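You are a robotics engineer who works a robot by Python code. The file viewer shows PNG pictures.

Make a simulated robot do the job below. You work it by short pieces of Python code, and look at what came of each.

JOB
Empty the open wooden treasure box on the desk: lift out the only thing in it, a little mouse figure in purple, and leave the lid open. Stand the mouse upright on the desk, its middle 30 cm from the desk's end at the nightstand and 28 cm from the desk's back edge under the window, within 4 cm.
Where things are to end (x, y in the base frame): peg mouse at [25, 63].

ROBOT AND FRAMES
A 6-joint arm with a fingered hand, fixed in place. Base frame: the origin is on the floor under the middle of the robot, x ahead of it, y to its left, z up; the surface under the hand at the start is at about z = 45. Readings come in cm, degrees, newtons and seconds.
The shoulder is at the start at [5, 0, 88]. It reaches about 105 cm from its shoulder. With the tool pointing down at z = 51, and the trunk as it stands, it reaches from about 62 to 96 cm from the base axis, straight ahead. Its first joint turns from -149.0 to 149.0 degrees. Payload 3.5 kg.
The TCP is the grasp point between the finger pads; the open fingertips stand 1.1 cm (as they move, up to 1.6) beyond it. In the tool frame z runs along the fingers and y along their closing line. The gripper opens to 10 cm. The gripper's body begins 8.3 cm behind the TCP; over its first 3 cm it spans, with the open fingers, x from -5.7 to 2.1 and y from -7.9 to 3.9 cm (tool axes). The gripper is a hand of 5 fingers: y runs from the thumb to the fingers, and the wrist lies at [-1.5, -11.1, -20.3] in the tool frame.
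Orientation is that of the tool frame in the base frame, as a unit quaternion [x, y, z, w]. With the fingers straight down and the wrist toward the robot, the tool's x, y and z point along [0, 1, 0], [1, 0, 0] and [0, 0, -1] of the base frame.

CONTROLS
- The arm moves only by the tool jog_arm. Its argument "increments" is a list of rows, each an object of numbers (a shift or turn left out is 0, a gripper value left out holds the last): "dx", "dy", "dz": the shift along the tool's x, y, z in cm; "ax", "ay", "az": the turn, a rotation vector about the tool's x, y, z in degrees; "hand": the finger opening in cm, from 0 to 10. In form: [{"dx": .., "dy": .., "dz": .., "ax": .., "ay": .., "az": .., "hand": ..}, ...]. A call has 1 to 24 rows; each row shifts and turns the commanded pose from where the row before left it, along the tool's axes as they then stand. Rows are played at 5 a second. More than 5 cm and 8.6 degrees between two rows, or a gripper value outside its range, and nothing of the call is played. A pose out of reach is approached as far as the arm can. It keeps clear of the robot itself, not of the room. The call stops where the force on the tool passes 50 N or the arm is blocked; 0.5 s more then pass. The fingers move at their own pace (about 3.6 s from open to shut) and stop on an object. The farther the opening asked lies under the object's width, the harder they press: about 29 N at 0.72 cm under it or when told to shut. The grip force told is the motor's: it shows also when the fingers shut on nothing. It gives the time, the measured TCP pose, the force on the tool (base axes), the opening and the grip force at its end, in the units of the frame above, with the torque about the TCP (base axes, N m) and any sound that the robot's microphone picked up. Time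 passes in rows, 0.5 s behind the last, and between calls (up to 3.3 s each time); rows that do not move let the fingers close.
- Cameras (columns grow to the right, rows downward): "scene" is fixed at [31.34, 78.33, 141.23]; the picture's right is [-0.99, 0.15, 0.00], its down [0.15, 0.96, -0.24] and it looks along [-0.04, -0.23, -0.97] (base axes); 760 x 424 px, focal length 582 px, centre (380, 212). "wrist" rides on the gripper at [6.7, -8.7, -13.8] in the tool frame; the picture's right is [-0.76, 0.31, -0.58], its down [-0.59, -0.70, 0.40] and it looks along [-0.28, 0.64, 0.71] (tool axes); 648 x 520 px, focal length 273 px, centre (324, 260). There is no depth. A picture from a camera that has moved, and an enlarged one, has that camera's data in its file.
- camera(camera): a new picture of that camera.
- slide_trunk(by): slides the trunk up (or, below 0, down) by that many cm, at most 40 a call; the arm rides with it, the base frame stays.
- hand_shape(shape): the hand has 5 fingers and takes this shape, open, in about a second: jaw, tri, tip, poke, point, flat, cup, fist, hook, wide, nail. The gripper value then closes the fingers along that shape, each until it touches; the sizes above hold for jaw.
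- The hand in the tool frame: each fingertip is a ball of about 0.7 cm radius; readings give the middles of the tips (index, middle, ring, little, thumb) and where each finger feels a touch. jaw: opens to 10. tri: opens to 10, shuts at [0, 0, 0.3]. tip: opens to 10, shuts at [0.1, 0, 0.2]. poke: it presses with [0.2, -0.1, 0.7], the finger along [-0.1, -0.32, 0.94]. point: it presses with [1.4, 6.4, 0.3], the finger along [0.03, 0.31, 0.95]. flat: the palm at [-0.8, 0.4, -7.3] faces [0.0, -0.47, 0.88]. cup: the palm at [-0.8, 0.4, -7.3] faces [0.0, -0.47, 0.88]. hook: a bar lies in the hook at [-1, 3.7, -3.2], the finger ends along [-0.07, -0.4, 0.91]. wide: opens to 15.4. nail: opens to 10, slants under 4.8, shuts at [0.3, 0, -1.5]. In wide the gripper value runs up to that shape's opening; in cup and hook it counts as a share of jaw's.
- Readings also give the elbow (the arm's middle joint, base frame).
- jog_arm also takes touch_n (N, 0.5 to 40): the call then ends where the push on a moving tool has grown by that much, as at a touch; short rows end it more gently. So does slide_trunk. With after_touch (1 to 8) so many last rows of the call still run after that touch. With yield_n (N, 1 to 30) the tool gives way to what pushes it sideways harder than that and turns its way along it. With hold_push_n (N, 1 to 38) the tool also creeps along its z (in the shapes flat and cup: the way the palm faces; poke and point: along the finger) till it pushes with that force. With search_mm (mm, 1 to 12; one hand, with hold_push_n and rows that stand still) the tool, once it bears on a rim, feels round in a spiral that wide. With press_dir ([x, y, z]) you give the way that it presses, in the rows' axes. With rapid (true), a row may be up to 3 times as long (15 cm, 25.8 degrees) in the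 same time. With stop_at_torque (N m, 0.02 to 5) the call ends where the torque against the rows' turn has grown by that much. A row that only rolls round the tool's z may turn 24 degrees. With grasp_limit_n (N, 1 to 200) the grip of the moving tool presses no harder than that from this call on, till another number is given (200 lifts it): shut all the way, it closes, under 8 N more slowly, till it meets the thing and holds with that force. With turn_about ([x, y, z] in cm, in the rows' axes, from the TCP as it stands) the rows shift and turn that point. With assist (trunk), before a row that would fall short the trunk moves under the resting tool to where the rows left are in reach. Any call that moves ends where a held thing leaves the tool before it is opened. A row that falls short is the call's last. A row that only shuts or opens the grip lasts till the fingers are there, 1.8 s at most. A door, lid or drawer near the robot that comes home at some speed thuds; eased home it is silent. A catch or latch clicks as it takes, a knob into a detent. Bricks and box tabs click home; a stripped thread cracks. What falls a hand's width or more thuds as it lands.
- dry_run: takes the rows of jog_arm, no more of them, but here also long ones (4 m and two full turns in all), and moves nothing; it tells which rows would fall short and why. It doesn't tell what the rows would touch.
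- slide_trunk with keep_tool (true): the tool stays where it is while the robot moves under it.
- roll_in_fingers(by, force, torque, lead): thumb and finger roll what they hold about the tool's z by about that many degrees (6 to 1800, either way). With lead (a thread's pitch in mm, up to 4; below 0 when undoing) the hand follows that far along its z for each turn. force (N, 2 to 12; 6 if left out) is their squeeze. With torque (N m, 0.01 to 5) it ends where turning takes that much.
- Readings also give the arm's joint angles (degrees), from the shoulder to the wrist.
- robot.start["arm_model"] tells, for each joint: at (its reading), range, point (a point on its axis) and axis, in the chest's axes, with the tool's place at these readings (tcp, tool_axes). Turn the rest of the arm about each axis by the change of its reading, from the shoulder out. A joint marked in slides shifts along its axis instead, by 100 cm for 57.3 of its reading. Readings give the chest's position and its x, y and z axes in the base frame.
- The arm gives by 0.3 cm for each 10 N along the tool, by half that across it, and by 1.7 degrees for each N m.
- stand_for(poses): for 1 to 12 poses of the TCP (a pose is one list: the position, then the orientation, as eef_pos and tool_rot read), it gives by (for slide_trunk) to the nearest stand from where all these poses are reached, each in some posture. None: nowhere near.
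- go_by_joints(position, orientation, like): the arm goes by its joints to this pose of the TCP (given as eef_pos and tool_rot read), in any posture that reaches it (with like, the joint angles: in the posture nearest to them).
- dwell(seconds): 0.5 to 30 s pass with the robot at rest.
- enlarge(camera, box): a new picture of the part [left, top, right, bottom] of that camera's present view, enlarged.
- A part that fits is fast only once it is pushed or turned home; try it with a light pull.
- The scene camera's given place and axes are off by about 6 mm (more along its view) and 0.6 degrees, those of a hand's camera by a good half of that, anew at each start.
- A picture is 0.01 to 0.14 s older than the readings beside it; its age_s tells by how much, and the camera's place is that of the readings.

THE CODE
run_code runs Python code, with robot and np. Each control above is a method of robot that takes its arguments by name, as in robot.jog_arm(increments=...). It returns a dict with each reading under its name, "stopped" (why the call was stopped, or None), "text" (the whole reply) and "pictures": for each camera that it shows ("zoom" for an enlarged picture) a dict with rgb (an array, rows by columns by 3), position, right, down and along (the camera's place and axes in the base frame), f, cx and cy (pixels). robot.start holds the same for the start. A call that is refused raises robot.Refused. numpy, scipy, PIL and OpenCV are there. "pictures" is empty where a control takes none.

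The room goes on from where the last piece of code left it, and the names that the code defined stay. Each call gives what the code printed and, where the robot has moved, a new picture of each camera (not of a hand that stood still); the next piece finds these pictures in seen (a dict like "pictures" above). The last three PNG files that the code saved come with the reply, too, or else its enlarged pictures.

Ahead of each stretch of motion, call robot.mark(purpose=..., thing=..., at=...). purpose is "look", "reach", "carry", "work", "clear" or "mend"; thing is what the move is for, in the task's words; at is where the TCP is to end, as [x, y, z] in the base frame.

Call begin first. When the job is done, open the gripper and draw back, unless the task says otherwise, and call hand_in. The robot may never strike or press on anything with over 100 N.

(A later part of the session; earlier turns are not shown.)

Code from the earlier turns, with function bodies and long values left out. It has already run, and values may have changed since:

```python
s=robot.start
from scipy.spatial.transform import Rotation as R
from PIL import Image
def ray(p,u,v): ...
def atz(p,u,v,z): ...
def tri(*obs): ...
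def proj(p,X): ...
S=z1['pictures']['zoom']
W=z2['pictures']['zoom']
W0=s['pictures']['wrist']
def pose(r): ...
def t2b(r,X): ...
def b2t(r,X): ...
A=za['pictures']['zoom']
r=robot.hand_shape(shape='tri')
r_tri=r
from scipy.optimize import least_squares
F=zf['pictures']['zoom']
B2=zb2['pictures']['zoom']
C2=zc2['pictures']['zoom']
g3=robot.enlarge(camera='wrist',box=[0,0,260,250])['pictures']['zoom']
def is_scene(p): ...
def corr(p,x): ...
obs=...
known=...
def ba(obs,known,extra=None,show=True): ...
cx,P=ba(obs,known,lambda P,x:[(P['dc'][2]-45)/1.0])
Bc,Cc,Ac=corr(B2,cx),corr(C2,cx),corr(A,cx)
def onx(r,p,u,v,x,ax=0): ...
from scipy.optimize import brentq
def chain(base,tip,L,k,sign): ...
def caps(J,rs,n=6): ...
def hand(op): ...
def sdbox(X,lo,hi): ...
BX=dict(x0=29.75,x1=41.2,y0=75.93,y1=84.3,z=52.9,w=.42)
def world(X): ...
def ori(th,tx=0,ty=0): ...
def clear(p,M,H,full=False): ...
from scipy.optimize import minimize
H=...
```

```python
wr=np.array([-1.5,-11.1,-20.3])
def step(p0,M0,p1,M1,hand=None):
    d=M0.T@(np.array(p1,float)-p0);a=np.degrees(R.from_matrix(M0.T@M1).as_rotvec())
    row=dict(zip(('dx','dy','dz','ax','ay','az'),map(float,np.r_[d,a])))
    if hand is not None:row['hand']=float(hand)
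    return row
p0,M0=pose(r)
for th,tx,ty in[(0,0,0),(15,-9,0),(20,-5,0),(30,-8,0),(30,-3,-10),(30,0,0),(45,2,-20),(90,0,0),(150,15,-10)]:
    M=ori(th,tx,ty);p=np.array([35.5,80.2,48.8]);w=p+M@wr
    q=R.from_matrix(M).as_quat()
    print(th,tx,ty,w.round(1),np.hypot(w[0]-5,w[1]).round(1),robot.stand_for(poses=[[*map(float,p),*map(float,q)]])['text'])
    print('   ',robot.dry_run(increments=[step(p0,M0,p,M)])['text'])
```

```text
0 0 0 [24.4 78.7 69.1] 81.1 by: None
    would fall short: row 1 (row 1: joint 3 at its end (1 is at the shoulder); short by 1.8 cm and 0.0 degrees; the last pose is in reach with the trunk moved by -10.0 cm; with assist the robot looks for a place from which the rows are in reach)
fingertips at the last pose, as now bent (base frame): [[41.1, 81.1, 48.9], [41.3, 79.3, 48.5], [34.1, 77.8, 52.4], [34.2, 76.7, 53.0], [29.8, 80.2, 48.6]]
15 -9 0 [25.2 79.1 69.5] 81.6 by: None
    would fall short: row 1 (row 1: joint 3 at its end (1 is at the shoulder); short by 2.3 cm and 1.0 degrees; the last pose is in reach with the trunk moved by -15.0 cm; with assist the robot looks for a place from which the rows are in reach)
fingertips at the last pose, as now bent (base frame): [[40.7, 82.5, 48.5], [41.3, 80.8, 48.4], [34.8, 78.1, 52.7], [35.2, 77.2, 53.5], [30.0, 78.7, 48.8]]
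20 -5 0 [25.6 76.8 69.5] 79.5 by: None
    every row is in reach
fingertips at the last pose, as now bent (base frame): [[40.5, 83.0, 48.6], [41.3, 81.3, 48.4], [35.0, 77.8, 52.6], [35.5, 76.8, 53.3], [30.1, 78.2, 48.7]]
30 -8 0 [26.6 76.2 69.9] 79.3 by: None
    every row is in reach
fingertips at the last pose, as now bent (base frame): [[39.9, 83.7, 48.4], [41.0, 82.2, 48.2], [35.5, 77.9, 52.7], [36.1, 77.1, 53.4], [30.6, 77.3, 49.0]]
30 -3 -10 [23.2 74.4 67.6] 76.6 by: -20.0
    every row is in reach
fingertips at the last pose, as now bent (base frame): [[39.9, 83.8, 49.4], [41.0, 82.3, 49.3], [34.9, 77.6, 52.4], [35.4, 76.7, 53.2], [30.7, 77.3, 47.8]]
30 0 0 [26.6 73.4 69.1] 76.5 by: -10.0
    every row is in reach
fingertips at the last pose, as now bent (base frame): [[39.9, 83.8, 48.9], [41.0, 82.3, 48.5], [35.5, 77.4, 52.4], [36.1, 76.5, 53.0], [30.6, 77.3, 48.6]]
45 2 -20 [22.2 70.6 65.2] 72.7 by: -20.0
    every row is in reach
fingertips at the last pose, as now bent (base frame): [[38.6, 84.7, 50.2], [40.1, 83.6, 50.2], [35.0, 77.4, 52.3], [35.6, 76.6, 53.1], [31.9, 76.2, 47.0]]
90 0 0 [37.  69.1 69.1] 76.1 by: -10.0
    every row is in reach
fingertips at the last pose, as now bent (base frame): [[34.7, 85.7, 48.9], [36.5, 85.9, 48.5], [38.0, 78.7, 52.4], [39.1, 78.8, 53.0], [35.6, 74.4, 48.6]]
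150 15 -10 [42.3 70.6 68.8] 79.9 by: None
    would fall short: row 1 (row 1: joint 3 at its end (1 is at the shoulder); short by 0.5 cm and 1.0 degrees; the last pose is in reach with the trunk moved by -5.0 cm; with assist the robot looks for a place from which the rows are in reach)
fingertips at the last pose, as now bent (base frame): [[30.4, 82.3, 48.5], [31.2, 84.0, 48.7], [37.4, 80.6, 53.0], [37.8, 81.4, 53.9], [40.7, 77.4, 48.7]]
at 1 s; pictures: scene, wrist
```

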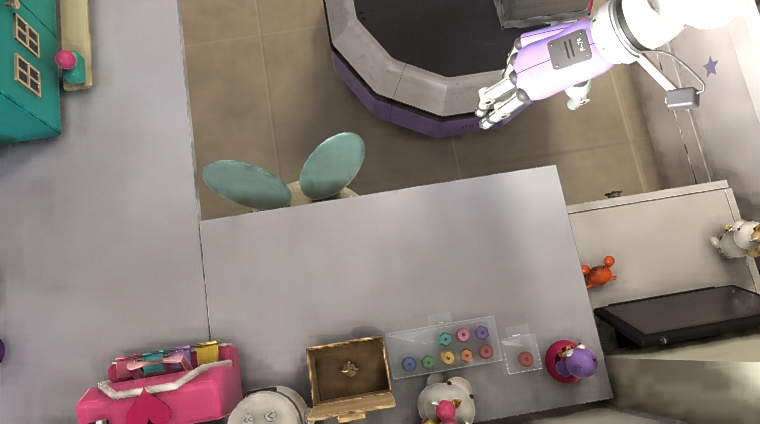

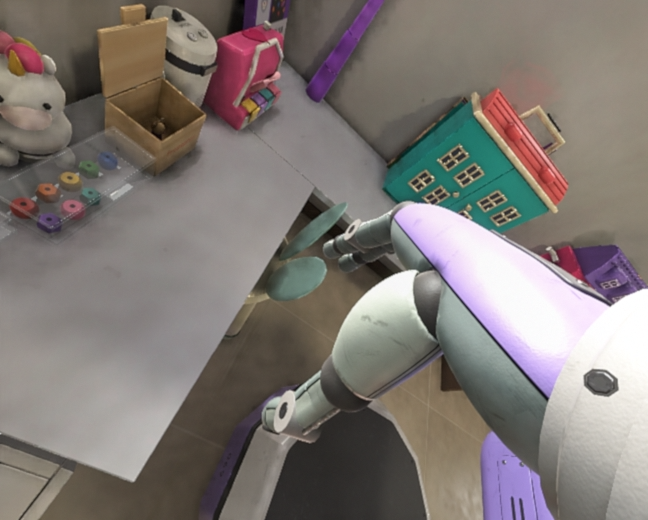

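```python
from scipy.spatial.transform import Slerp
def rows_to(r,p1,M1,n,hand=None,ctrl=None,ease=True):
    p0,M0=pose(r) if isinstance(r,dict) else r
    pts=np.array([p0]+(list(ctrl) if ctrl is not None else [])+[p1],float)
    sl=Slerp([0,1],R.from_matrix([M0,M1]));rows=[];pp,MM=p0,M0
    for i in range(1,n+1):
        t=i/n
        if ease:t=.35*t+.65*t*t*(3-2*t)
        t=min(t,1.0)
        q=pts.copy()
        while len(q)>1:q=q[:-1]*(1-t)+q[1:]*t
        M=sl(t).as_matrix();rows.append(step(pp,MM,q[0],M,hand));pp,MM=q[0],M
    return rows
robot.mark(purpose='reach',thing='peg mouse',at=[35.5,80.2,48.9])
r=robot.slide_trunk(by=-10);print(r['text'])
r_a=r;Wa=robot.enlarge(camera='wrist',box=[0,0,260,208])['pictures']['zoom']
cmd=(np.array([27.5,72,62.]),ori(22,-4,0))
rows=rows_to(r,*cmd,13,hand=3.2)
print(robot.dry_run(increments=rows)['text'])
r=robot.jog_arm(increments=rows);print(r['text']);r_b=r
```

```text
t: 2.6
eef_pos: [8.1, 52.54, 64.27]
tool_rot: [0.707, 0.707, -0.001, 0.001]
force: [0.5, -0.4, 0.1]
wrist_torque: [0.0, 0.0, -0.04]
opening: 9.98
finger_force: 0.0
shape: tri
fingertips: [[0.9, 5.44, 0.1], [-0.92, 5.72, 0.48], [-2.42, -1.64, -4.11], [-3.52, -1.5, -4.84], [-0.03, -5.76, 0.28]]
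joint angles: [-99.0, 97.5, 0.0, 2.2, -37.4, -101.4, 92.7]
elbow: [-1.54, 41.28, 83.8]
trunk travel left (down, up): [-27.5, 43.5]
chest position: [-0.0, 0.18, 77.98]
chest axes: [[1.0, 0.0, 0.0004], [0.0, 1.0, -0.0024], [-0.0004, 0.0024, 1.0]]
every row is in reach
fingertips at the last pose, as now bent (base frame): [[32.2, 74.8, 62.0], [33.1, 73.2, 61.7], [26.9, 69.4, 66.5], [27.3, 68.6, 67.2], [22.1, 69.8, 62.0]]
t: 6.4
eef_pos: [27.35, 71.58, 62.2]
tool_rot: [0.561, 0.827, -0.031, 0.018]
force: [0.1, 0.4, -0.3]
wrist_torque: [0.0, 0.0, 0.0]
opening: 3.09
finger_force: 0.0
shape: tri
fingertips: [[0.95, 2.24, 0.36], [-0.92, 2.29, 0.41], [-2.34, -1.67, -4.08], [-3.23, -1.55, -4.91], [-0.01, -2.45, 0.25]]
joint angles: [-79.4, 94.2, 0.0, 11.9, -31.9, -78.0, 58.7]
elbow: [15.86, 57.85, 82.31]
joints allow a turn about the tool's z of: [60.0, -110.0]
trunk travel left (down, up): [-27.5, 43.5]
chest position: [0.04, 0.21, 77.98]
chest axes: [[1.0, 0.0, -0.0001], [0.0, 1.0, -0.0028], [0.0001, 0.0028, 1.0]]
at 6 s; pictures: scene, wrist, 046_zoom.png
```

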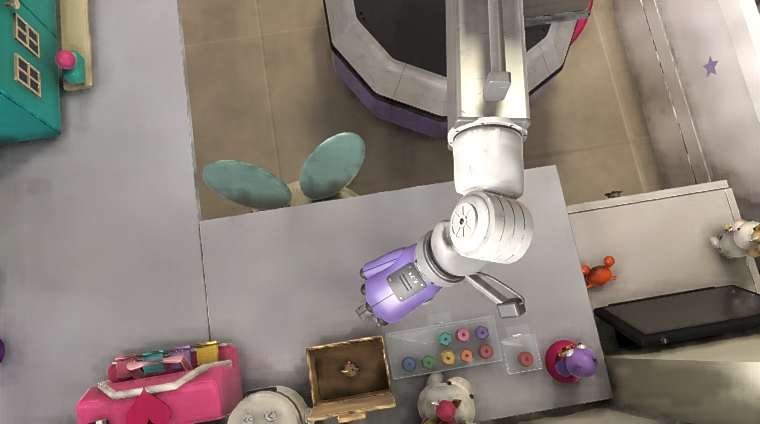

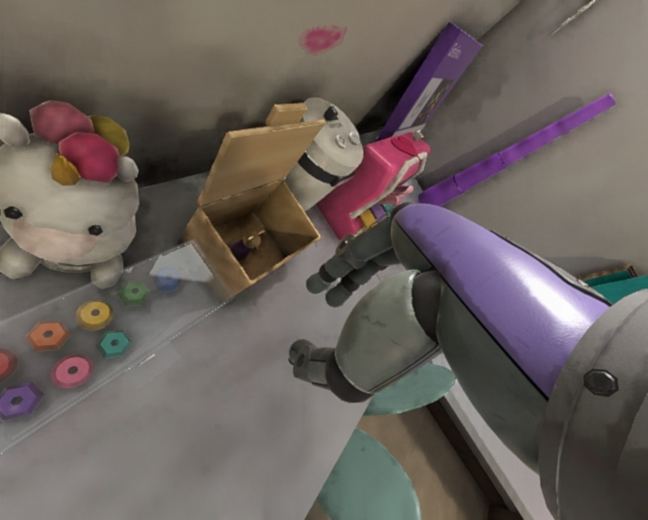

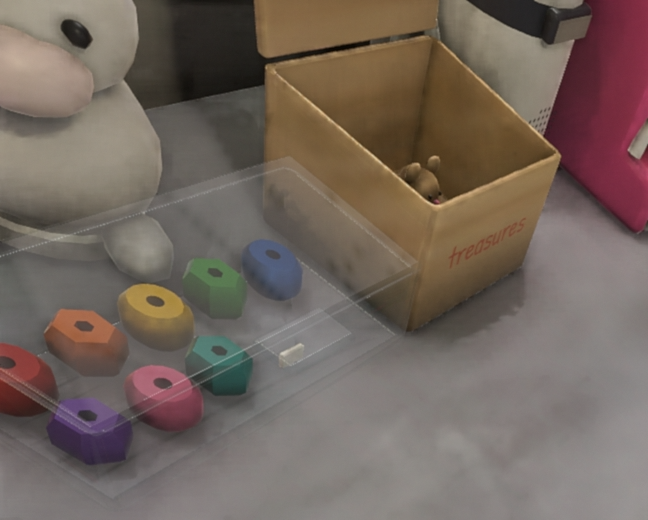

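```python
e1=robot.enlarge(camera='wrist',box=[130,100,380,300]);print(e1['text']);Wb=e1['pictures']['zoom']
e2=robot.enlarge(camera='wrist',box=[240,190,515,410]);Wh=e2['pictures']['zoom']
e3=robot.enlarge(camera='scene',box=[335,225,535,337]);Sh=e3['pictures']['zoom']
print(e1.keys());print(Wb['position'],t2b(r_b,[6.7,-8.7,-13.8]),seen['wrist']['position'])
Wb0=seen['wrist']
```

```text
2.59 times; it has an f, cx and cy of its own
dict_keys(['stopped', 'text', '2.59 times; it has an f, cx and cy of its own', 'pictures'])
[16.81 75.81 75.57] [16.85810753 75.56939021 75.80238796] [16.81 75.81 75.57]
at 6 s; pictures: 050_zoom.png, 051_zoom.png, 052_zoom.png
```

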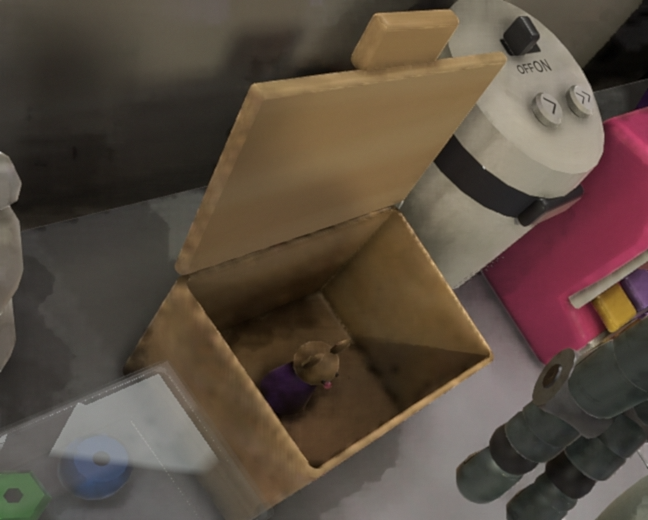

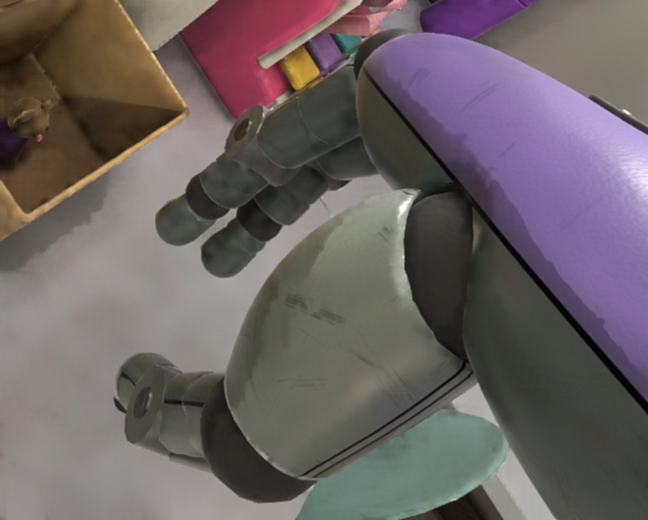

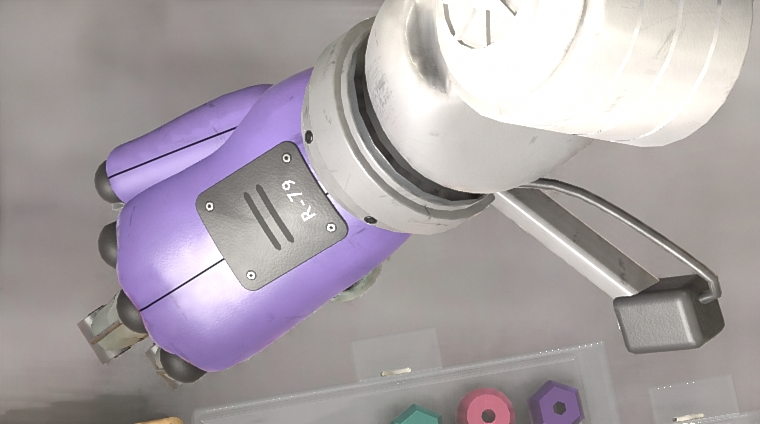

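```python
ps,Ms=pose(s)
def camM(p):
    U,_,Vt=np.linalg.svd(np.stack([p['right'],p['down'],p['along']],1));return U@Vt
mR=Ms.T@camM(W0);mp=b2t(s,W0['position']);print(mp)
def toolof(p):
    M=camM(p)@mR.T;return {'eef_pos':p['position']-M@mp,'tool_rot':R.from_matrix(M).as_quat()}
rb=toolof(Wb);print(rb)
add={'fpx':[(Wb,495,358),(Wa,560,153)],'fmx':[(Wb,313,479),(Wa,436,211)],'bmx':[(Wb,179,279),(Wa,265,67)],'bpx':[(Wb,398,205),(Wa,433,33)],
'lmx':[(Wb,253,87)],'lpx':[(Wb,507,56)],'head':[(Wb,316,363)],'nose':[(Wb,326,385)],'earp':[(Wb,341,346),(Wa,434,163)],'earm':[(Wa,411,173)],
'blue':[(Wb,101,458),(Wa,273,255)],'green':[(Wb,14,495),(Wa,214,272)],'yellow':[(Wa,156,302)],'orange':[(Wa,85,326)],'teal':[(Wa,220,350)],'pink':[(Wa,163,383)],'purple':[(Wa,88,415)],
'ueye':[(Wa,77,34),(Wb0,96,230)],'uear':[(Wb0,127,168)]}
obs2={k:v+add.get(k,[]) for k,v in obs.items()}
ft=r_b['fingertips']
known2=known+[(t2b(rb,ft[0]),Wh,178,223),(t2b(rb,ft[1]),Wh,223,256)]
cx,P=ba(obs2,known2,lambda P,x:[(P['dc'][2]-45)/1.0])
Whc,Shc,Wbc=corr(Wh,cx),corr(Sh,cx),corr(Wb,cx)
for f in ft:print(f,proj(Whc,t2b(rb,f)).round())
print('idx PIP side',onx(rb,Whc,242,130,1.8),'DIP',onx(rb,Whc,207,196,.97),'mid DIP',onx(rb,Whc,258,218,-.95))
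print('thumb IP side',onx(rb,Whc,143,402,.85),'mcp',onx(rb,Whc,262,436,0))
for z in(-3.5,-4):
    print('mid PIP outer',onx(rb,Shc,77,323,z,2)[0],onx(rb,Shc,103,364,z,2)[0],'idx',onx(rb,Shc,145,353,z,2)[0],onx(rb,Shc,172,389,z,2)[0])
print('MCP',[onx(rb,Shc,u,v,-7.8,2)[0] for u,v in[(183,358),(140,311),(123,245),(118,182),(190,382)]])
print('thumb side',onx(rb,Shc,365,292,-6,2)[0],'palm edge',onx(rb,Shc,245,362,-8.5,2)[0],onx(rb,Shc,330,305,-10.5,2)[0],onx(rb,Shc,400,252,-12,2)[0])
for z in(-14,-15,-16):print('cam',[onx(rb,Shc,u,v,z,2)[0] for u,v in[(613,300),(630,352),(700,347),(724,325),(693,273)]])
Ac=corr(A,cx)
print(onx(s,Ac,628,337,-15,2)[0],onx(s,Ac,624,274,-15,2)[0],onx(s,Ac,724,327,-15,2)[0])
zr=np.mean([P[k][2] for k in('fpx','fmx','bmx','bpx')])
print('inner rim',[atz(Wbc,u,v,zr).round(2) for u,v in[(487,356),(314,468),(188,279),(394,212)]])
print('inner rim S',[atz(corr(S,cx),u,v,zr).round(2) for u,v in[(205,108),(511,56),(548,287),(233,338)]])
for z in(45,45.3,45.6):print('floor corner',atz(Wbc,322,292,z).round(2),'mouse base',atz(Wbc,283,392,z).round(2))
Wu=robot.enlarge(camera='wrist',box=[0,85,200,245])['pictures']['zoom']
Wm=robot.enlarge(camera='wrist',box=[215,215,285,271])['pictures']['zoom']
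```

```text
[  6.73178346  -8.8        -13.51909729]
{'eef_pos': array([27.43515133, 71.80018105, 62.28277263]), 'tool_rot': array([ 0.56142132,  0.8266934 , -0.03153135,  0.01974578])}
[ 0.91  0.06 -0.14  0.17 -0.15  0.16 -0.14 -0.01 -0.34  0.85  1.21 -0.47] 30.618641123973994
fpx [41.24 75.9  53.43] [0.15 0.11 0.18]
fmx [29.86 75.76 53.25] [0.12 0.09 0.17]
bmx [29.87 84.09 53.22] [0.13 0.1  0.19]
bpx [41.29 84.18 53.44] [0.16 0.11 0.18]
lmx [29.69 85.19 61.8 ] [0.12 0.1  0.16]
lpx [41.23 85.14 62.1 ] [0.14 0.11 0.16]
head [35.65 80.04 49.21] [0.15 0.1  0.21]
nose [35.65 78.96 48.97] [0.15 0.1  0.22]
eyep [36.07 79.11 49.41] [0.15 0.11 0.22]
eyem [35.24 79.1  49.4 ] [0.15 0.11 0.22]
earp [36.45 80.01 50.36] [0.14 0.1  0.18]
earm [34.82 80.03 50.17] [0.14 0.11 0.18]
dc [-4.25 51.85 45.59] [0.13 0.1  0.29]
di [57.45 52.13 45.61] [0.24 0.16 0.28]
blue [26.49 80.64 47.23] [0.13 0.1  0.19]
green [23.49 80.86 47.2 ] [0.12 0.09 0.19]
yellow [20.34 80.63 47.13] [0.13 0.1  0.2 ]
orange [17.38 80.75 47.12] [0.12 0.1  0.2 ]
red [14.15 80.58 47.11] [0.12 0.1  0.23]
teal [20.17 77.72 47.24] [0.13 0.09 0.2 ]
pink [17.24 77.53 47.2 ] [0.12 0.09 0.2 ]
purple [14.24 77.67 47.15] [0.12 0.09 0.2 ]
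horn [21.03 86.15 60.34] [0.11 0.09 0.17]
ueye [21.64 83.91 55.47] [0.11 0.08 0.16]
uear [24.36 86.12 58.08] [0.12 0.1  0.19]
[0.95, 2.24, 0.36] [181. 217.]
[-0.92, 2.29, 0.41] [227. 252.]
[-2.34, -1.67, -4.08] [354. 364.]
[-3.23, -1.55, -4.91] [411. 372.]
[-0.01, -2.45, 0.25] [154. 378.]
idx PIP side (array([ 1.8 ,  3.03, -3.08]), np.float64(16.88)) DIP (array([ 0.97,  2.49, -0.79]), np.float64(18.31)) mid DIP (array([-0.95,  3.21, -0.63]), np.float64(19.57))
thumb IP side (array([ 0.85, -3.83, -1.41]), np.float64(14.66)) mcp (array([ 0.  , -4.54, -4.57]), np.float64(12.31))
mid PIP outer [-1.59  5.35 -3.5 ] [ 0.04  5.28 -3.5 ] idx [ 0.45  3.87 -3.5 ] [ 1.94  3.69 -3.5 ]
mid PIP outer [-1.58  5.33 -4.  ] [ 0.04  5.26 -4.  ] idx [ 0.45  3.86 -4.  ] [ 1.93  3.69 -4.  ]
MCP [array([ 1.17,  2.85, -7.8 ]), array([-0.81,  3.28, -7.8 ]), array([-2.89,  2.69, -7.8 ]), array([-4.72,  1.8 , -7.8 ]), array([ 1.93,  3.05, -7.8 ])]
thumb side [ 2.42 -3.39 -6.  ] palm edge [ 2.26  1.23 -8.5 ] [  2.04  -1.87 -10.5 ] [  1.72  -4.41 -12.  ]
cam [array([  6.03,  -8.84, -14.  ]), array([  7.55,  -8.46, -14.  ]), array([  8.47, -10.3 , -14.  ]), array([  8.3 , -11.25, -14.  ]), array([  6.57, -11.28, -14.  ])]
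cam [array([  5.94,  -8.66, -15.  ]), array([  7.43,  -8.28, -15.  ]), array([  8.34, -10.09, -15.  ]), array([  8.17, -11.03, -15.  ]), array([  6.47, -11.07, -15.  ])]
cam [array([  5.84,  -8.48, -16.  ]), array([  7.31,  -8.11, -16.  ]), array([  8.21,  -9.89, -16.  ]), array([  8.04, -10.81, -16.  ]), array([  6.36, -10.85, -16.  ])]
[  7.9   -8.12 -15.  ] [  5.79  -8.58 -15.  ] [  8.05 -11.21 -15.  ]
inner rim [array([40.97, 76.15, 53.34]), array([30.08, 76.07, 53.34]), array([30.11, 83.96, 53.34]), array([40.92, 83.98, 53.34])]
inner rim S [array([40.92, 76.25, 53.34]), array([30.27, 76.18, 53.34]), array([30.23, 83.9 , 53.34]), array([40.96, 83.87, 53.34])]
floor corner [41.62 83.99 45.  ] mouse base [36.07 80.11 45.  ]
floor corner [41.37 83.91 45.3 ] mouse base [35.88 80.07 45.3 ]
floor corner [41.13 83.83 45.6 ] mouse base [35.69 80.03 45.6 ]
at 6 s; pictures: 053_zoom.png, 054_zoom.png
```

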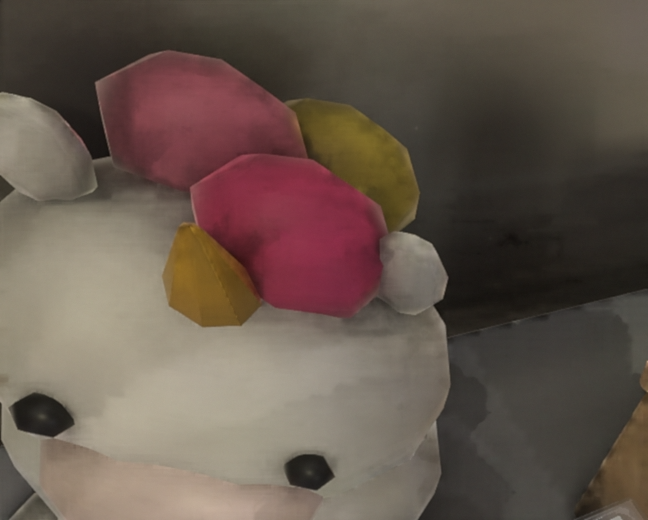

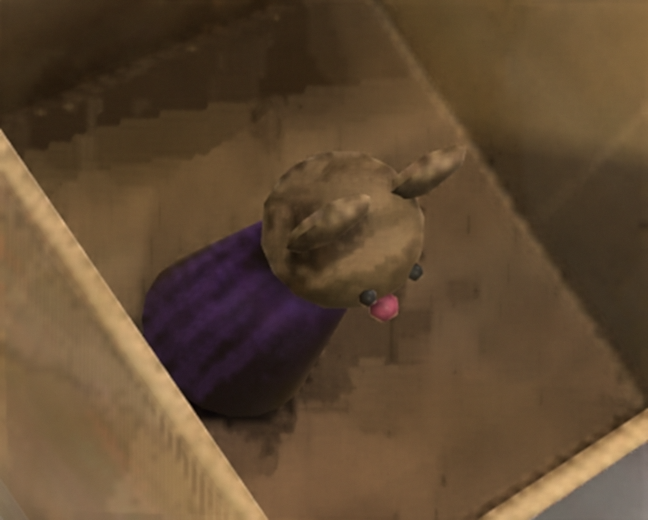

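```python
for rr,pp in[(s,W0),(r_tri,g3),(r_a,Wa),(r_b,Wb)]:
    print(b2t(rr,pp['position']).round(2),(pose(rr)[1].T@camM(pp)).T.round(3).tolist())
def vkey(p):return tuple(np.round(p['position'],2))
def ba2(obs,known,sp=.12,sa=.15,show=True,extra=None):
    names=list(obs);X0=np.array([tri(*obs[n])[0] if len(obs[n])>1 else atz(*obs[n][0],45) for n in names])
    views=sorted({vkey(o[0]) for n in names for o in obs[n] if not is_scene(o[0])});nv=len(views);N=12+6*nv
    def cc(p,x):
        q=corr(p,x)
        if not is_scene(p) and vkey(p) in views:
            i=12+6*views.index(vkey(p));q=corr(q,np.r_[np.zeros(6),x[i:i+6]])
        return q
    def res(x,lab=False):
        P=dict(zip(names,x[N:].reshape(-1,3)));o=[];L=[];cache={}
        o+=list(x[:12]/np.array([.4,.4,.7,.4,.4,.4,.22,.22,.35,.22,.22,.22]))
        o+=list(x[12:N]/np.tile([sp]*3+[sa]*3,nv))
        for n in names:
            for p,u,v in obs[n]:
                sg=p['f']/(582 if is_scene(p) else 273)*.5
                if id(p) not in cache:cache[id(p)]=cc(p,x)
                e=(proj(cache[id(p)],P[n])-[u,v])/sg;o+=list(e)
                if lab and np.abs(e).max()>2:print('  big',n,vkey(p),e.round(1))
        for X,p,u,v in known:
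            sg=p['f']*.15/np.linalg.norm(X-p['position'])
            o+=list((proj(corr(p,x),X)-[u,v])/sg)
        o.append((P['dc'][2]-P['di'][2])/.1)
        for n in('fmx','bmx','bpx'):o.append((P[n][2]-P['fpx'][2])/.05)
        o.append((P['lmx'][2]-P['lpx'][2])/.07);o.append((P['earp'][2]-P['earm'][2])/.05)
        o.append((P['dc'][2]-45)/.5)
        if extra:o+=extra(P)
        return np.array(o)
    f=least_squares(res,np.r_[np.zeros(N),X0.ravel()],loss='soft_l1')
    P=dict(zip(names,f.x[N:].reshape(-1,3)))
    sd=np.sqrt(np.diag(np.linalg.inv(f.jac.T@f.jac)))[N:].reshape(-1,3)
    print(f.x[:N].reshape(-1,6).round(2),f.cost);res(f.x,True)
    if show:
        for n,d in zip(names,sd):
            if n not in('blue','green','yellow','orange','red','teal','pink','purple'):print(n,P[n].round(2),d.round(2))
    return f.x[:12],P,(lambda p:cc(p,f.x))
obs2['fmx0']=[(W,326,497),(Wa,408,333)]
obs2['horn']=obs['horn']+[(Wu,189,226)]
obs2['mane1']=[(F,192,385),(Wu,290,232),(g3,50,122)]
ex=lambda P:list((P['fmx0']-[P['fmx'][0],P['fmx'][1],P['dc'][2]])/.1)
cx,P,CC=ba2(obs2,known2,extra=ex)
```

```text
[  6.73  -8.8  -13.52] [[-0.758, 0.306, -0.575], [-0.588, -0.702, 0.402], [-0.281, 0.643, 0.713]]
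[  6.74  -8.8  -13.51] [[-0.758, 0.306, -0.576], [-0.589, -0.702, 0.401], [-0.281, 0.643, 0.712]]
[  6.51  -8.77 -13.79] [[-0.758, 0.306, -0.576], [-0.588, -0.703, 0.4], [-0.283, 0.642, 0.713]]
[  6.96  -8.65 -13.59] [[-0.757, 0.305, -0.578], [-0.589, -0.702, 0.4], [-0.284, 0.644, 0.711]]
[[-0.01 -0.36  0.14 -0.13  0.6   0.27]
 [ 0.21 -0.29 -0.24  0.1   0.24 -0.2 ]
 [-0.   -0.02  0.11  0.07  0.09 -0.01]
 [ 0.12  0.02 -0.09  0.    0.1  -0.03]
 [-0.03  0.01 -0.07 -0.05 -0.06  0.02]
 [-0.04  0.02  0.01 -0.02 -0.04 -0.04]] 23.544564207977906
  big fmx0 (np.float64(-0.78), np.float64(59.28), np.float64(87.85)) [-2.4  0.9]
fpx [41.04 75.88 53.19] [0.22 0.16 0.21]
fmx [29.73 75.79 53.17] [0.17 0.14 0.21]
bmx [29.76 84.12 53.18] [0.19 0.17 0.21]
bpx [41.17 84.16 53.2 ] [0.24 0.19 0.21]
lmx [29.68 85.12 61.87] [0.18 0.16 0.19]
lpx [41.21 85.03 61.88] [0.22 0.18 0.19]
head [35.44 80.06 49.05] [0.21 0.17 0.25]
nose [35.43 78.98 48.8 ] [0.21 0.17 0.26]
eyep [35.86 79.13 49.25] [0.21 0.17 0.26]
eyem [35.03 79.13 49.25] [0.21 0.17 0.26]
earp [36.29 80.04 50.13] [0.21 0.17 0.23]
earm [34.58 80.03 50.11] [0.21 0.17 0.23]
dc [-4.79 51.91 45.04] [0.16 0.16 0.26]
di [57.03 52.09 45.01] [0.29 0.23 0.27]
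horn [21.03 86.1  60.5 ] [0.16 0.17 0.21]
ueye [21.59 83.96 55.61] [0.16 0.15 0.21]
uear [24.34 86.11 58.24] [0.17 0.17 0.22]
fmx0 [29.81 75.76 45.07] [0.2  0.16 0.26]
mane1 [22.94 87.24 58.17] [0.17 0.17 0.22]
at 6 s; pictures: none, as the robot has not moved
```

```python
mp=np.array([6.7,-8.72,-13.78])
rs_,rb=toolof(W0),toolof(Wb);print(rs_,rb)
known2=[(t2b(rs_,b2t(s,X)),p,u,v) for X,p,u,v in known]+[(t2b(rb,ft[0]),Wh,178,223),(t2b(rb,ft[1]),Wh,223,256)]
obs2['head']=obs['head']+[(Wm,343,229)];obs2['nose']=obs['nose']+[(Wm,384,307)]
obs2['eyep']=obs['eyep']+[(Wm,415,272)];obs2['eyem']=obs['eyem']+[(Wm,368,298)]
cx,P,CC=ba2(obs2,known2,sp=.06,sa=.12,extra=ex)
zr=P['fpx'][2]
print('inner rim',[atz(CC(Wb),u,v,zr).round(2) for u,v in[(487,356),(314,468),(188,279),(394,212)]])
print('inner rim S',[atz(CC(S),u,v,zr).round(2) for u,v in[(205,108),(511,56),(548,287),(233,338)]])
print('head r',80/Wm['f']*((P['head']-Wm['position'])@Wm['along']))
Whc,Shc=corr(Wh,cx),corr(Sh,cx)
print('idx PIP side',onx(rb,Whc,242,130,1.8),'DIP',onx(rb,Whc,207,196,.97),'mid DIP',onx(rb,Whc,258,218,-.95))
print('thumb IP side',onx(rb,Whc,143,402,.85),'mcp',onx(rb,Whc,262,436,0),onx(rb,Whc,262,436,0.4))
print('mid PIP outer',onx(rb,Shc,77,323,-3.2,2)[0],onx(rb,Shc,103,364,-3.2,2)[0],'idx',onx(rb,Shc,145,353,-3.2,2)[0],onx(rb,Shc,172,389,-3.2,2)[0])
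print('MCP',[onx(rb,Shc,u,v,-7.8,2)[0] for u,v in[(183,358),(140,311),(123,245),(118,182),(190,382)]])
print('thumb side',onx(rb,Shc,365,292,-6,2)[0])
rt=toolof(g3);Bc,Cc=corr(B2,cx),corr(C2,cx)
X,e=tri((Bc,680,262),(Cc,90,428));print('thumb IP side open',b2t(rt,X).round(2),e)
X,e=tri((Bc,652,184),(Cc,272,292));print('thumb bulge open',b2t(rt,X).round(2),e,66/Bc['f']*((X-Bc['position'])@Bc['along']))
```

```text
{'eef_pos': array([ 7.94      , 52.54104527, 74.08900842]), 'tool_rot': array([ 0.70710607,  0.70710607, -0.00100015,  0.00100015])} {'eef_pos': array([27.34834982, 71.78084811, 62.0228262 ]), 'tool_rot': array([ 0.56142132,  0.8266934 , -0.03153135,  0.01974578])}
[[ 0.08 -0.39  0.48 -0.19  0.61  0.32]
 [ 0.03 -0.16 -0.14  0.11  0.24 -0.13]
 [ 0.01 -0.01  0.05  0.04  0.13  0.01]
 [ 0.05  0.01 -0.03  0.01  0.14 -0.02]
 [-0.02  0.   -0.04 -0.02 -0.08  0.  ]
 [-0.02 -0.    0.01 -0.01 -0.05 -0.03]] 23.92502716915449
  big fmx0 (np.float64(-0.78), np.float64(59.28), np.float64(87.85)) [-2.4  1.1]
fpx [40.93 75.87 53.03] [0.19 0.13 0.18]
fmx [29.64 75.79 53.01] [0.14 0.11 0.18]
bmx [29.69 84.11 53.03] [0.16 0.13 0.18]
bpx [41.08 84.14 53.04] [0.2  0.15 0.18]
lmx [29.6  85.1  61.71] [0.15 0.13 0.16]
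lpx [41.11 85.   61.72] [0.19 0.14 0.16]
head [35.35 80.06 48.92] [0.18 0.14 0.22]
nose [35.35 78.96 48.73] [0.18 0.13 0.22]
eyep [35.76 79.12 49.11] [0.18 0.13 0.22]
eyem [34.94 79.11 49.12] [0.18 0.13 0.22]
earp [36.2  80.04 49.99] [0.18 0.13 0.2 ]
earm [34.5  80.03 49.96] [0.18 0.14 0.2 ]
dc [-4.78 52.04 44.93] [0.14 0.14 0.23]
di [56.86 52.14 44.9 ] [0.26 0.2  0.24]
horn [20.97 86.09 60.34] [0.13 0.13 0.19]
ueye [21.53 83.96 55.44] [0.14 0.12 0.18]
uear [24.27 86.09 58.09] [0.14 0.13 0.19]
fmx0 [29.71 75.76 44.95] [0.18 0.14 0.23]
mane1 [22.88 87.23 58.02] [0.14 0.14 0.2 ]
inner rim [array([40.55, 76.13, 53.03]), array([29.91, 76.11, 53.03]), array([30.  , 84.02, 53.03]), array([40.59, 83.89, 53.03])]
inner rim S [array([40.63, 76.22, 53.03]), array([30.02, 76.2 , 53.03]), array([30.02, 83.92, 53.03]), array([40.72, 83.81, 53.03])]
head r 0.9997113377401958
idx PIP side (array([ 1.8 ,  3.03, -3.21]), np.float64(16.67)) DIP (array([ 0.97,  2.54, -0.87]), np.float64(18.21)) mid DIP (array([-0.95,  3.26, -0.66]), np.float64(19.49))
thumb IP side (array([ 0.85, -3.72, -1.55]), np.float64(14.64)) mcp (array([ 0.  , -4.39, -4.75]), np.float64(12.24)) (array([ 0.4 , -4.64, -5.29]), np.float64(11.52))
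mid PIP outer [-1.62  5.28 -3.2 ] [ 0.01  5.22 -3.2 ] idx [ 0.43  3.81 -3.2 ] [ 1.93  3.64 -3.2 ]
MCP [array([ 1.09,  2.83, -7.8 ]), array([-0.88,  3.25, -7.8 ]), array([-2.95,  2.65, -7.8 ]), array([-4.76,  1.76, -7.8 ]), array([ 1.85,  3.03, -7.8 ])]
thumb side [ 2.39 -3.4  -6.  ]
thumb IP side open [ 0.84 -6.13 -1.92] [0.07, 0.07]
thumb bulge open [ 0.79 -3.64 -7.07] [0.01, 0.01] 1.4733594623675408
at 6 s; pictures: none, as the robot has not moved
```

```python
BX=dict(x0=29.64,x1=41.04,y0=75.82,y1=84.22,z=53.03,w=.34)
def hand2():
    H={}
    H['index']=np.vstack([caps([(1.1,2.83,-7.7),(1.05,2.98,-3.2),(.97,2.52,-.85),(.95,2.24,.36)],[1.0,.82,.7,.7]),[[1.6,3.4,-3.2,.35],[.7,3.5,-3.2,.35]]])
    H['middle']=np.vstack([caps([(-.9,3.22,-7.8),(-.85,4.42,-3.2),(-.95,3.24,-.66),(-.92,2.29,.41)],[1.0,.85,.72,.7]),[[-1.35,4.95,-3.2,.35],[-.3,4.9,-3.2,.35]]])
    H['ring']=caps([(-2.95,2.65,-7.9),(-2.7,1.7,-3.6),(-2.45,-.8,-3.2),(-2.34,-1.67,-4.08)],[1,.85,.72,.7])
    H['little']=caps([(-4.76,1.8,-8.1),(-4.0,1.2,-4.6),(-3.5,-.7,-4.1),(-3.23,-1.55,-4.91)],[.9,.78,.68,.65])
    H['thumb']=caps([(1.1,-2.9,-9.2),(.8,-3.5,-7.1),(.3,-4.58,-5.1),(0.05,-3.72,-1.55),(0,-2.45,.25)],[1.3,1.6,1.2,.9,.78])
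    H['palm']=np.vstack([caps([(x,2,-8.2),(x*.7-.6,-5,-12)],[1.35,1.8]) for x in(.9,-.9,-2.7,-4.4)]+[caps([(-1.5,-6,-12.8),(-1.5,-11,-15.5),(-1.5,-11.1,-20.3)],[3.3,3.6,4.5])])
    H['cam']=caps([(7,-9.4,-14.5),(7.2,-10,-15),(2,-7.5,-13.5)],[1.7,1.7,.7])
    return H
H=hand2();head=P['head'].copy()
def gp(th,tx,ty,dz,off=(0,0)):
    M=ori(th,tx,ty);return head+[0,0,dz]-M@[off[0],off[1],.33],M
for dz in(0,-.3,-.6):
    print(dz)
    for th in range(10,50,5):
        f=lambda t:-clear(*gp(th,*t,dz),H)
        b=min((minimize(f,t0,method='Nelder-Mead',options=dict(initial_simplex=np.array(t0)+np.array([[0,0],[5,0],[0,5]]),xatol=.2,fatol=.005)) for t0 in([0,0],[-8,0],[0,10],[0,-10])),key=lambda r:r.fun)
        p,M=gp(th,*b.x,dz);w=p+M@wr
        print(th,b.x.round(1),round(np.linalg.norm(w-[5,0,78]),1),clear(p,M,H,True)[:5])
```

```text
0
10 [-6.5 -0.9] 81.8 [(-0.06, 'middle', '+x'), (-0.06, 'thumb', '-x'), (0.42, 'little', 'front'), (0.56, 'cam', 'unicorn'), (0.92, 'index', 'back')]
15 [-9.7 -1.5] 82.0 [(-0.04, 'cam', 'unicorn'), (-0.04, 'middle', '+x'), (-0.04, 'thumb', '-x'), (0.33, 'index', 'lid'), (0.35, 'palm', 'lid')]
20 [-8.3 -2. ] 80.8 [(0.01, 'middle', '+x'), (0.01, 'thumb', '-x'), (0.32, 'cam', 'unicorn'), (0.32, 'index', 'back'), (0.32, 'index', 'lid')]
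25 [-8.2 -2.5] 80.0 [(0.09, 'middle', '+x'), (0.09, 'thumb', '-x'), (0.1, 'index', 'back'), (0.14, 'index', 'lid'), (0.3, 'palm', 'lid')]
30 [-3.1 -2.5] 77.6 [(0.19, 'middle', '+x'), (0.19, 'thumb', '-x'), (0.2, 'index', 'back'), (0.25, 'little', 'front'), (0.65, 'ring', 'front')]
35 [-0.9 -4.4] 76.1 [(0.16, 'index', 'back'), (0.16, 'little', 'front'), (0.17, 'thumb', '-x'), (0.44, 'ring', 'front'), (0.46, 'middle', '+x')]
40 [ 0.8 -2.8] 75.3 [(0.11, 'index', 'back'), (0.11, 'little', 'front'), (0.12, 'thumb', 'front'), (0.31, 'ring', 'front'), (0.51, 'middle', '+x')]
45 [ 0.7 10.3] 76.4 [(-0.02, 'index', 'back'), (-0.02, 'middle', '+x'), (-0.02, 'thumb', 'front'), (0.07, 'little', '+x'), (0.08, 'little', 'front')]
-0.3
10 [-6.2 -0.1] 81.8 [(-0.11, 'middle', '+x'), (-0.11, 'thumb', '-x'), (0.23, 'little', 'front'), (0.57, 'cam', 'unicorn'), (0.94, 'index', 'back')]
15 [-9.9 -0.7] 82.2 [(-0.09, 'middle', '+x'), (-0.09, 'thumb', '-x'), (-0.08, 'cam', 'unicorn'), (0.29, 'index', 'lid'), (0.31, 'palm', 'lid')]
20 [-10.   -1.3] 81.4 [(-0.04, 'cam', 'unicorn'), (-0.04, 'middle', '+x'), (-0.04, 'thumb', '-x'), (0.07, 'index', 'lid'), (0.15, 'palm', 'lid')]
25 [-8.6 -1.7] 80.2 [(0.05, 'middle', '+x'), (0.05, 'thumb', '-x'), (0.07, 'index', 'lid'), (0.09, 'index', 'back'), (0.22, 'palm', 'lid')]
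30 [-3.6 -2. ] 77.8 [(0.16, 'little', 'front'), (0.16, 'middle', '+x'), (0.16, 'thumb', '-x'), (0.17, 'index', 'back'), (0.59, 'index', 'lid')]
35 [-1.7 -4.2] 76.5 [(0.11, 'index', 'back'), (0.11, 'little', 'front'), (0.12, 'thumb', '-x'), (0.44, 'middle', '+x'), (0.45, 'ring', 'front')]
40 [ 0.2 -5.9] 75.3 [(0.07, 'index', 'back'), (0.07, 'little', 'front'), (0.09, 'thumb', '-x'), (0.1, 'thumb', 'front'), (0.32, 'ring', 'front')]
45 [0.2 4.6] 75.9 [(-0.05, 'index', 'back'), (-0.05, 'thumb', 'front'), (0.09, 'little', 'front'), (0.23, 'middle', 'back'), (0.27, 'middle', '+x')]
-0.6
10 [-6.3  0.3] 81.8 [(-0.13, 'middle', '+x'), (-0.13, 'thumb', '-x'), (0.12, 'little', 'front'), (0.44, 'cam', 'unicorn'), (0.84, 'index', 'back')]
15 [-8.9 -0.3] 81.9 [(-0.11, 'middle', '+x'), (-0.11, 'thumb', '-x'), (-0.08, 'cam', 'unicorn'), (0.37, 'index', 'back'), (0.39, 'index', 'lid')]
20 [-9.1 -0.8] 81.2 [(-0.06, 'middle', '+x'), (-0.06, 'thumb', '-x'), (-0.01, 'cam', 'unicorn'), (0.14, 'index', 'back'), (0.16, 'index', 'lid')]
25 [-8.1 -1.3] 80.1 [(0.02, 'middle', '+x'), (0.02, 'thumb', '-x'), (0.05, 'index', 'back'), (0.11, 'index', 'lid'), (0.27, 'palm', 'lid')]
30 [-4.1 -1.5] 78.1 [(0.13, 'middle', '+x'), (0.13, 'thumb', '-x'), (0.14, 'index', 'back'), (0.15, 'little', 'front'), (0.5, 'index', 'lid')]
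35 [-2.2 -3.3] 76.8 [(0.08, 'index', 'back'), (0.08, 'little', 'front'), (0.08, 'thumb', '-x'), (0.38, 'middle', '+x'), (0.49, 'ring', 'front')]
40 [-0.5 -5.3] 75.6 [(0.03, 'index', 'back'), (0.03, 'little', 'front'), (0.05, 'thumb', '-x'), (0.09, 'thumb', 'front'), (0.37, 'ring', 'front')]
45 [-0.1  8.5] 76.5 [(-0.07, 'index', 'back'), (-0.07, 'thumb', 'front'), (-0.06, 'little', '+x'), (-0.04, 'little', 'front'), (0.07, 'middle', '+x')]
at 6 s; pictures: none, as the robot has not moved
```

```python
def play(p,M,rows):
    o=[]
    for w in rows:
        p=p+M@[w['dx'],w['dy'],w['dz']];M=M@R.from_rotvec(np.radians([w['ax'],w['ay'],w['az']])).as_matrix();o.append((p,M))
    return o
pg,Mg=gp(32,-2.5,-3,-.2);print(pg)
ph=pg.copy();ph[2]=53.3
cur=(np.array([27.40,71.80,62.0]),cmd[1])
rows=rows_to(cur,ph,Mg,10,ctrl=[[34.6,79.3,59.5]])
for p,M in play(*cur,rows):print(p.round(1),clear(p,M,H,True)[:2])
print(robot.dry_run(increments=rows)['text'])
if min(clear(p,M,H) for p,M in play(*cur,rows))>.5:
    r=robot.jog_arm(increments=rows);print(r['text']);r_c=r;cmd=(ph,Mg)
```

```text
[35.33421107 80.07097582 49.05164548]
[28.1 72.6 61.7] [(7.66, 'index', '-x'), (7.66, 'index', 'front')]
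[29.3 73.7 61.2] [(7.06, 'index', 'front'), (7.12, 'index', '-x')]
[30.5 75.1 60.6] [(6.4, 'index', 'front'), (6.47, 'middle', 'front')]
[31.8 76.4 59.7] [(5.17, 'index', 'lid'), (5.56, 'middle', 'front')]
[33.  77.6 58.6] [(3.83, 'index', 'lid'), (4.53, 'thumb', 'front')]
[33.9 78.6 57.4] [(2.72, 'index', 'lid'), (3.46, 'palm', 'lid')]
[34.6 79.3 56.1] [(1.88, 'index', 'lid'), (2.38, 'palm', 'lid')]
[35.  79.7 54.9] [(1.31, 'index', 'lid'), (1.81, 'palm', 'lid')]
[35.2 80.  53.9] [(0.96, 'index', 'lid'), (1.32, 'index', 'back')]
[35.3 80.1 53.3] [(0.79, 'index', 'lid'), (1.09, 'index', 'back')]
every row is in reach
fingertips at the last pose, as now bent (base frame): [[36.9, 82.2, 53.1], [37.8, 80.7, 53.2], [35.0, 77.5, 57.7], [35.5, 76.8, 58.6], [33.4, 78.9, 53.2]]
t: 8.8
eef_pos: [35.34, 80.21, 53.68]
tool_rot: [0.486, 0.873, -0.006, 0.033]
force: [-0.9, 0.3, -0.1]
wrist_torque: [0.01, -0.02, 0.0]
opening: 3.09
finger_force: 0.0
shape: tri
fingertips: [[0.95, 2.24, 0.36], [-0.92, 2.29, 0.41], [-2.34, -1.67, -4.08], [-3.23, -1.55, -4.91], [-0.01, -2.45, 0.25]]
joint angles: [-74.3, 86.9, 0.0, 16.4, -31.0, -62.2, 50.1]
elbow: [22.9, 64.07, 74.37]
joints allow a turn about the tool's z of: [30.0, -90.0]
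trunk travel left (down, up): [-27.5, 43.5]
chest position: [0.05, 0.22, 77.98]
chest axes: [[1.0, 0.0, -0.0003], [0.0, 1.0, -0.003], [0.0003, 0.003, 1.0]]
at 9 s; pictures: scene, wrist
```

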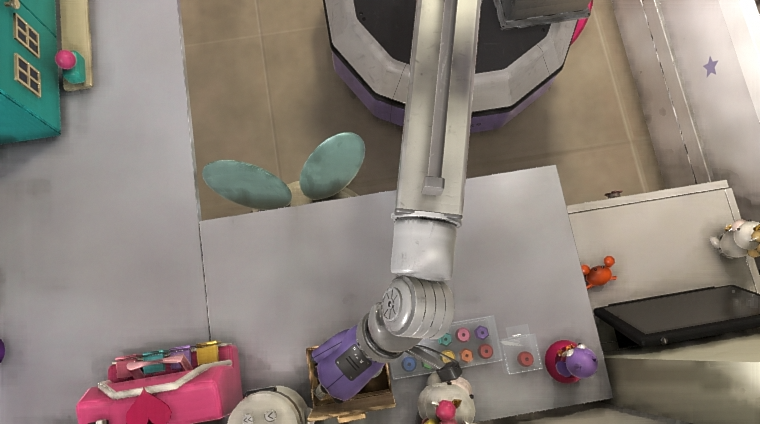

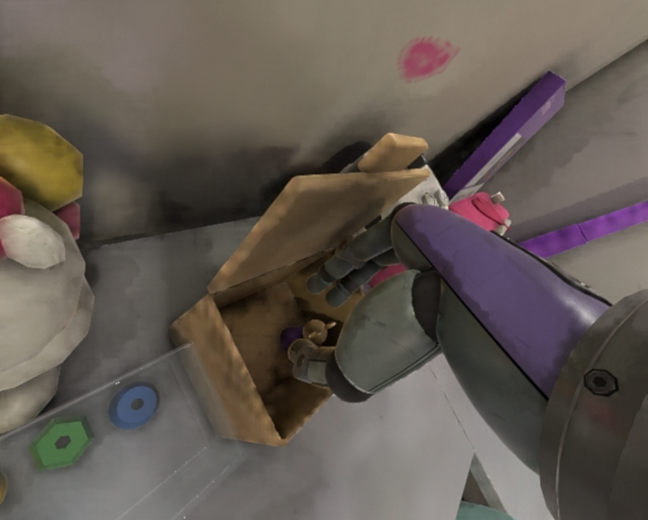

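```python
Wc0=seen['wrist'];rc=toolof(Wc0);print(rc)
Wc=robot.enlarge(camera='wrist',box=[165,250,425,458])['pictures']['zoom']
Wd=robot.enlarge(camera='wrist',box=[255,265,385,369])['pictures']['zoom']
Sc=robot.enlarge(camera='scene',box=[280,315,430,424])['pictures']['zoom']
for k in('fmx','bmx','bpx','head','earp','earm','lmx','lpx'):print(k,proj(corr(Wc,cx),P[k]).round(),proj(corr(Wd,cx),P[k]).round(),proj(corr(Wc0,cx),P[k]).round())
```

```text
{'eef_pos': array([35.4700969 , 80.11137681, 53.48228863]), 'tool_rot': array([ 0.48723481,  0.87259804, -0.00674582,  0.0336066 ])}
fmx [280. 496.] [111. 916.] [277. 449.]
bmx [ 99. 110.] [-251.  145.] [205. 294.]
bpx [430. -16.] [ 411. -107.] [338. 243.]
head [289. 204.] [129. 333.] [281. 332.]
earp [329. 185.] [209. 294.] [297. 324.]
earm [286. 211.] [124. 347.] [280. 335.]
lmx [ 309. -182.] [ 169. -439.] [289. 177.]
lpx [ 656. -199.] [ 863. -473.] [428. 170.]
at 9 s; pictures: 058_zoom.png, 059_zoom.png, 060_zoom.png
```

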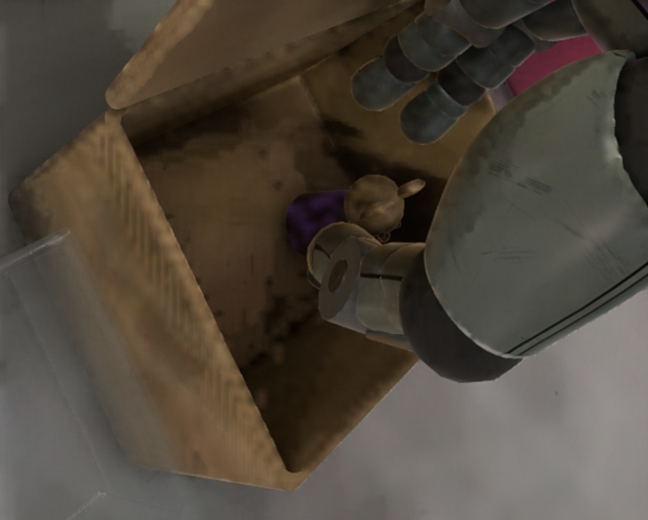

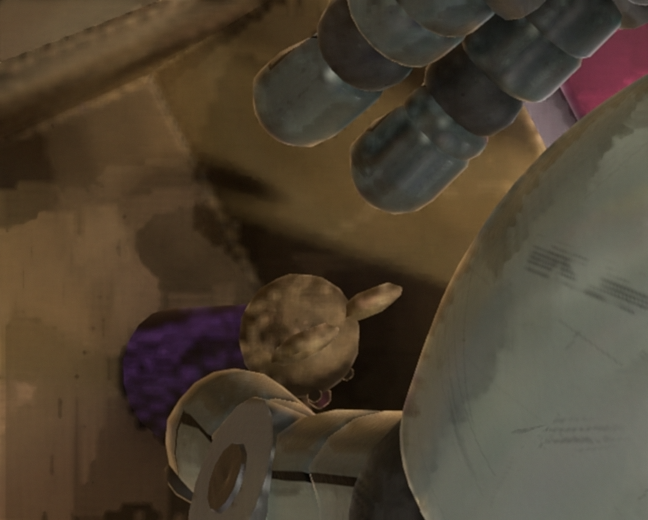

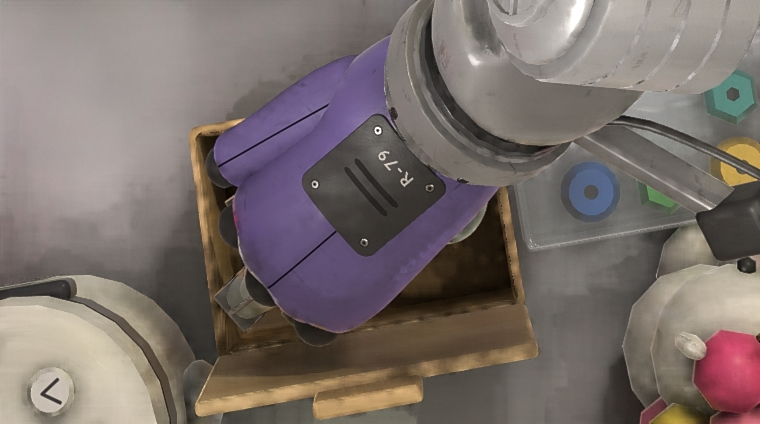

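```python
obs3={k:list(v) for k,v in obs2.items()}
obs3['fmx']+=[(Wc,289,492)];obs3['bmx']+=[(Wc,106,109)]
obs3['lmx']+=[(Wc0,293,176),(Sc,538,350)];obs3['lpx']+=[(Wc0,431,170),(Sc,196,409)];obs3['fpx']+=[(Sc,191,126)]
obs3['blue']+=[(Wc0,138,404)];obs3['green']+=[(Wc0,63,442)];obs3['uear']+=[(Wc0,30,241)]
known3=known2+[(t2b(rc,ft[0]),Wd,305,96),(t2b(rc,ft[1]),Wd,398,165)]
cx,P,CC=ba2(obs3,known3,sp=.06,sa=.12,extra=ex)
Wdc=CC(Wd)
for k,u,v in[('head',300,333),('earp',374,301),('nose',319,398),('eyep',348,374),('earm',310,341)]:
    X=atz(Wdc,u,v,P[k][2]);print(k,X.round(2),(X-P[k]).round(2),'depth',round((X-Wdc['position'])@Wdc['along'],2))
print('depth by size',Wd['f']/59)
print('base',atz(Wdc,182,372,45.3).round(2),'floor corner',atz(Wdc,152,75,45.3).round(2))
We=robot.enlarge(camera='wrist',box=[265,295,355,367])['pictures']['zoom']
im=(np.clip((We['rgb']/255.)**.6*1.2,0,1)*255).astype(np.uint8);Image.fromarray(im).save('m.png')
```

```text
[[ 0.12 -0.45  0.48 -0.22  0.57  0.38]
 [ 0.04 -0.19 -0.14  0.1   0.27 -0.02]
 [ 0.   -0.01  0.05  0.04  0.14  0.01]
 [ 0.05  0.   -0.03  0.02  0.14 -0.03]
 [-0.01 -0.   -0.04 -0.01 -0.08  0.01]
 [ 0.01 -0.    0.01  0.    0.01 -0.07]
 [-0.04  0.   -0.   -0.03 -0.08  0.09]] 30.186917632246434
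  big bpx (np.float64(31.34), np.float64(78.33), np.float64(141.23)) [0.6 2.1]
  big fmx0 (np.float64(-0.78), np.float64(59.28), np.float64(87.85)) [-2.3  1. ]
fpx [40.99 75.83 53.1 ] [0.15 0.1  0.15]
fmx [29.74 75.8  53.06] [0.12 0.08 0.15]
bmx [29.76 84.12 53.09] [0.13 0.09 0.16]
bpx [41.14 84.12 53.12] [0.16 0.11 0.16]
lmx [29.63 85.07 61.81] [0.12 0.08 0.13]
lpx [41.12 84.93 61.83] [0.14 0.09 0.13]
head [35.4  80.04 49.02] [0.16 0.1  0.2 ]
nose [35.4  78.94 48.83] [0.15 0.1  0.2 ]
eyep [35.81 79.1  49.21] [0.15 0.1  0.2 ]
eyem [34.99 79.1  49.22] [0.15 0.09 0.2 ]
earp [36.25 80.01 50.08] [0.15 0.09 0.17]
earm [34.54 80.01 50.06] [0.15 0.1  0.17]
dc [-4.74 52.1  44.98] [0.13 0.13 0.2 ]
di [56.88 52.11 44.95] [0.22 0.16 0.22]
horn [21.03 86.06 60.42] [0.11 0.1  0.18]
ueye [21.59 83.94 55.53] [0.11 0.09 0.16]
uear [24.29 86.01 58.24] [0.11 0.09 0.16]
fmx0 [29.81 75.77 45.  ] [0.16 0.11 0.2 ]
mane1 [22.94 87.2  58.11] [0.12 0.1  0.18]
head [38.11 78.64 49.02] [ 2.71 -1.39  0.  ] depth 22.3
earp [38.92 78.57 50.08] [ 2.67 -1.44  0.  ] depth 22.17
nose [38.01 77.56 48.83] [ 2.61 -1.38  0.  ] depth 22.28
eyep [38.47 77.67 49.21] [ 2.66 -1.43  0.  ] depth 22.38
earm [37.38 78.65 50.06] [ 2.83 -1.36  0.  ] depth 21.06
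depth by size 23.06271186440678
base [38.25 78.61 45.3 ] floor corner [40.72 83.83 45.3 ]
at 9 s; pictures: m.png
```

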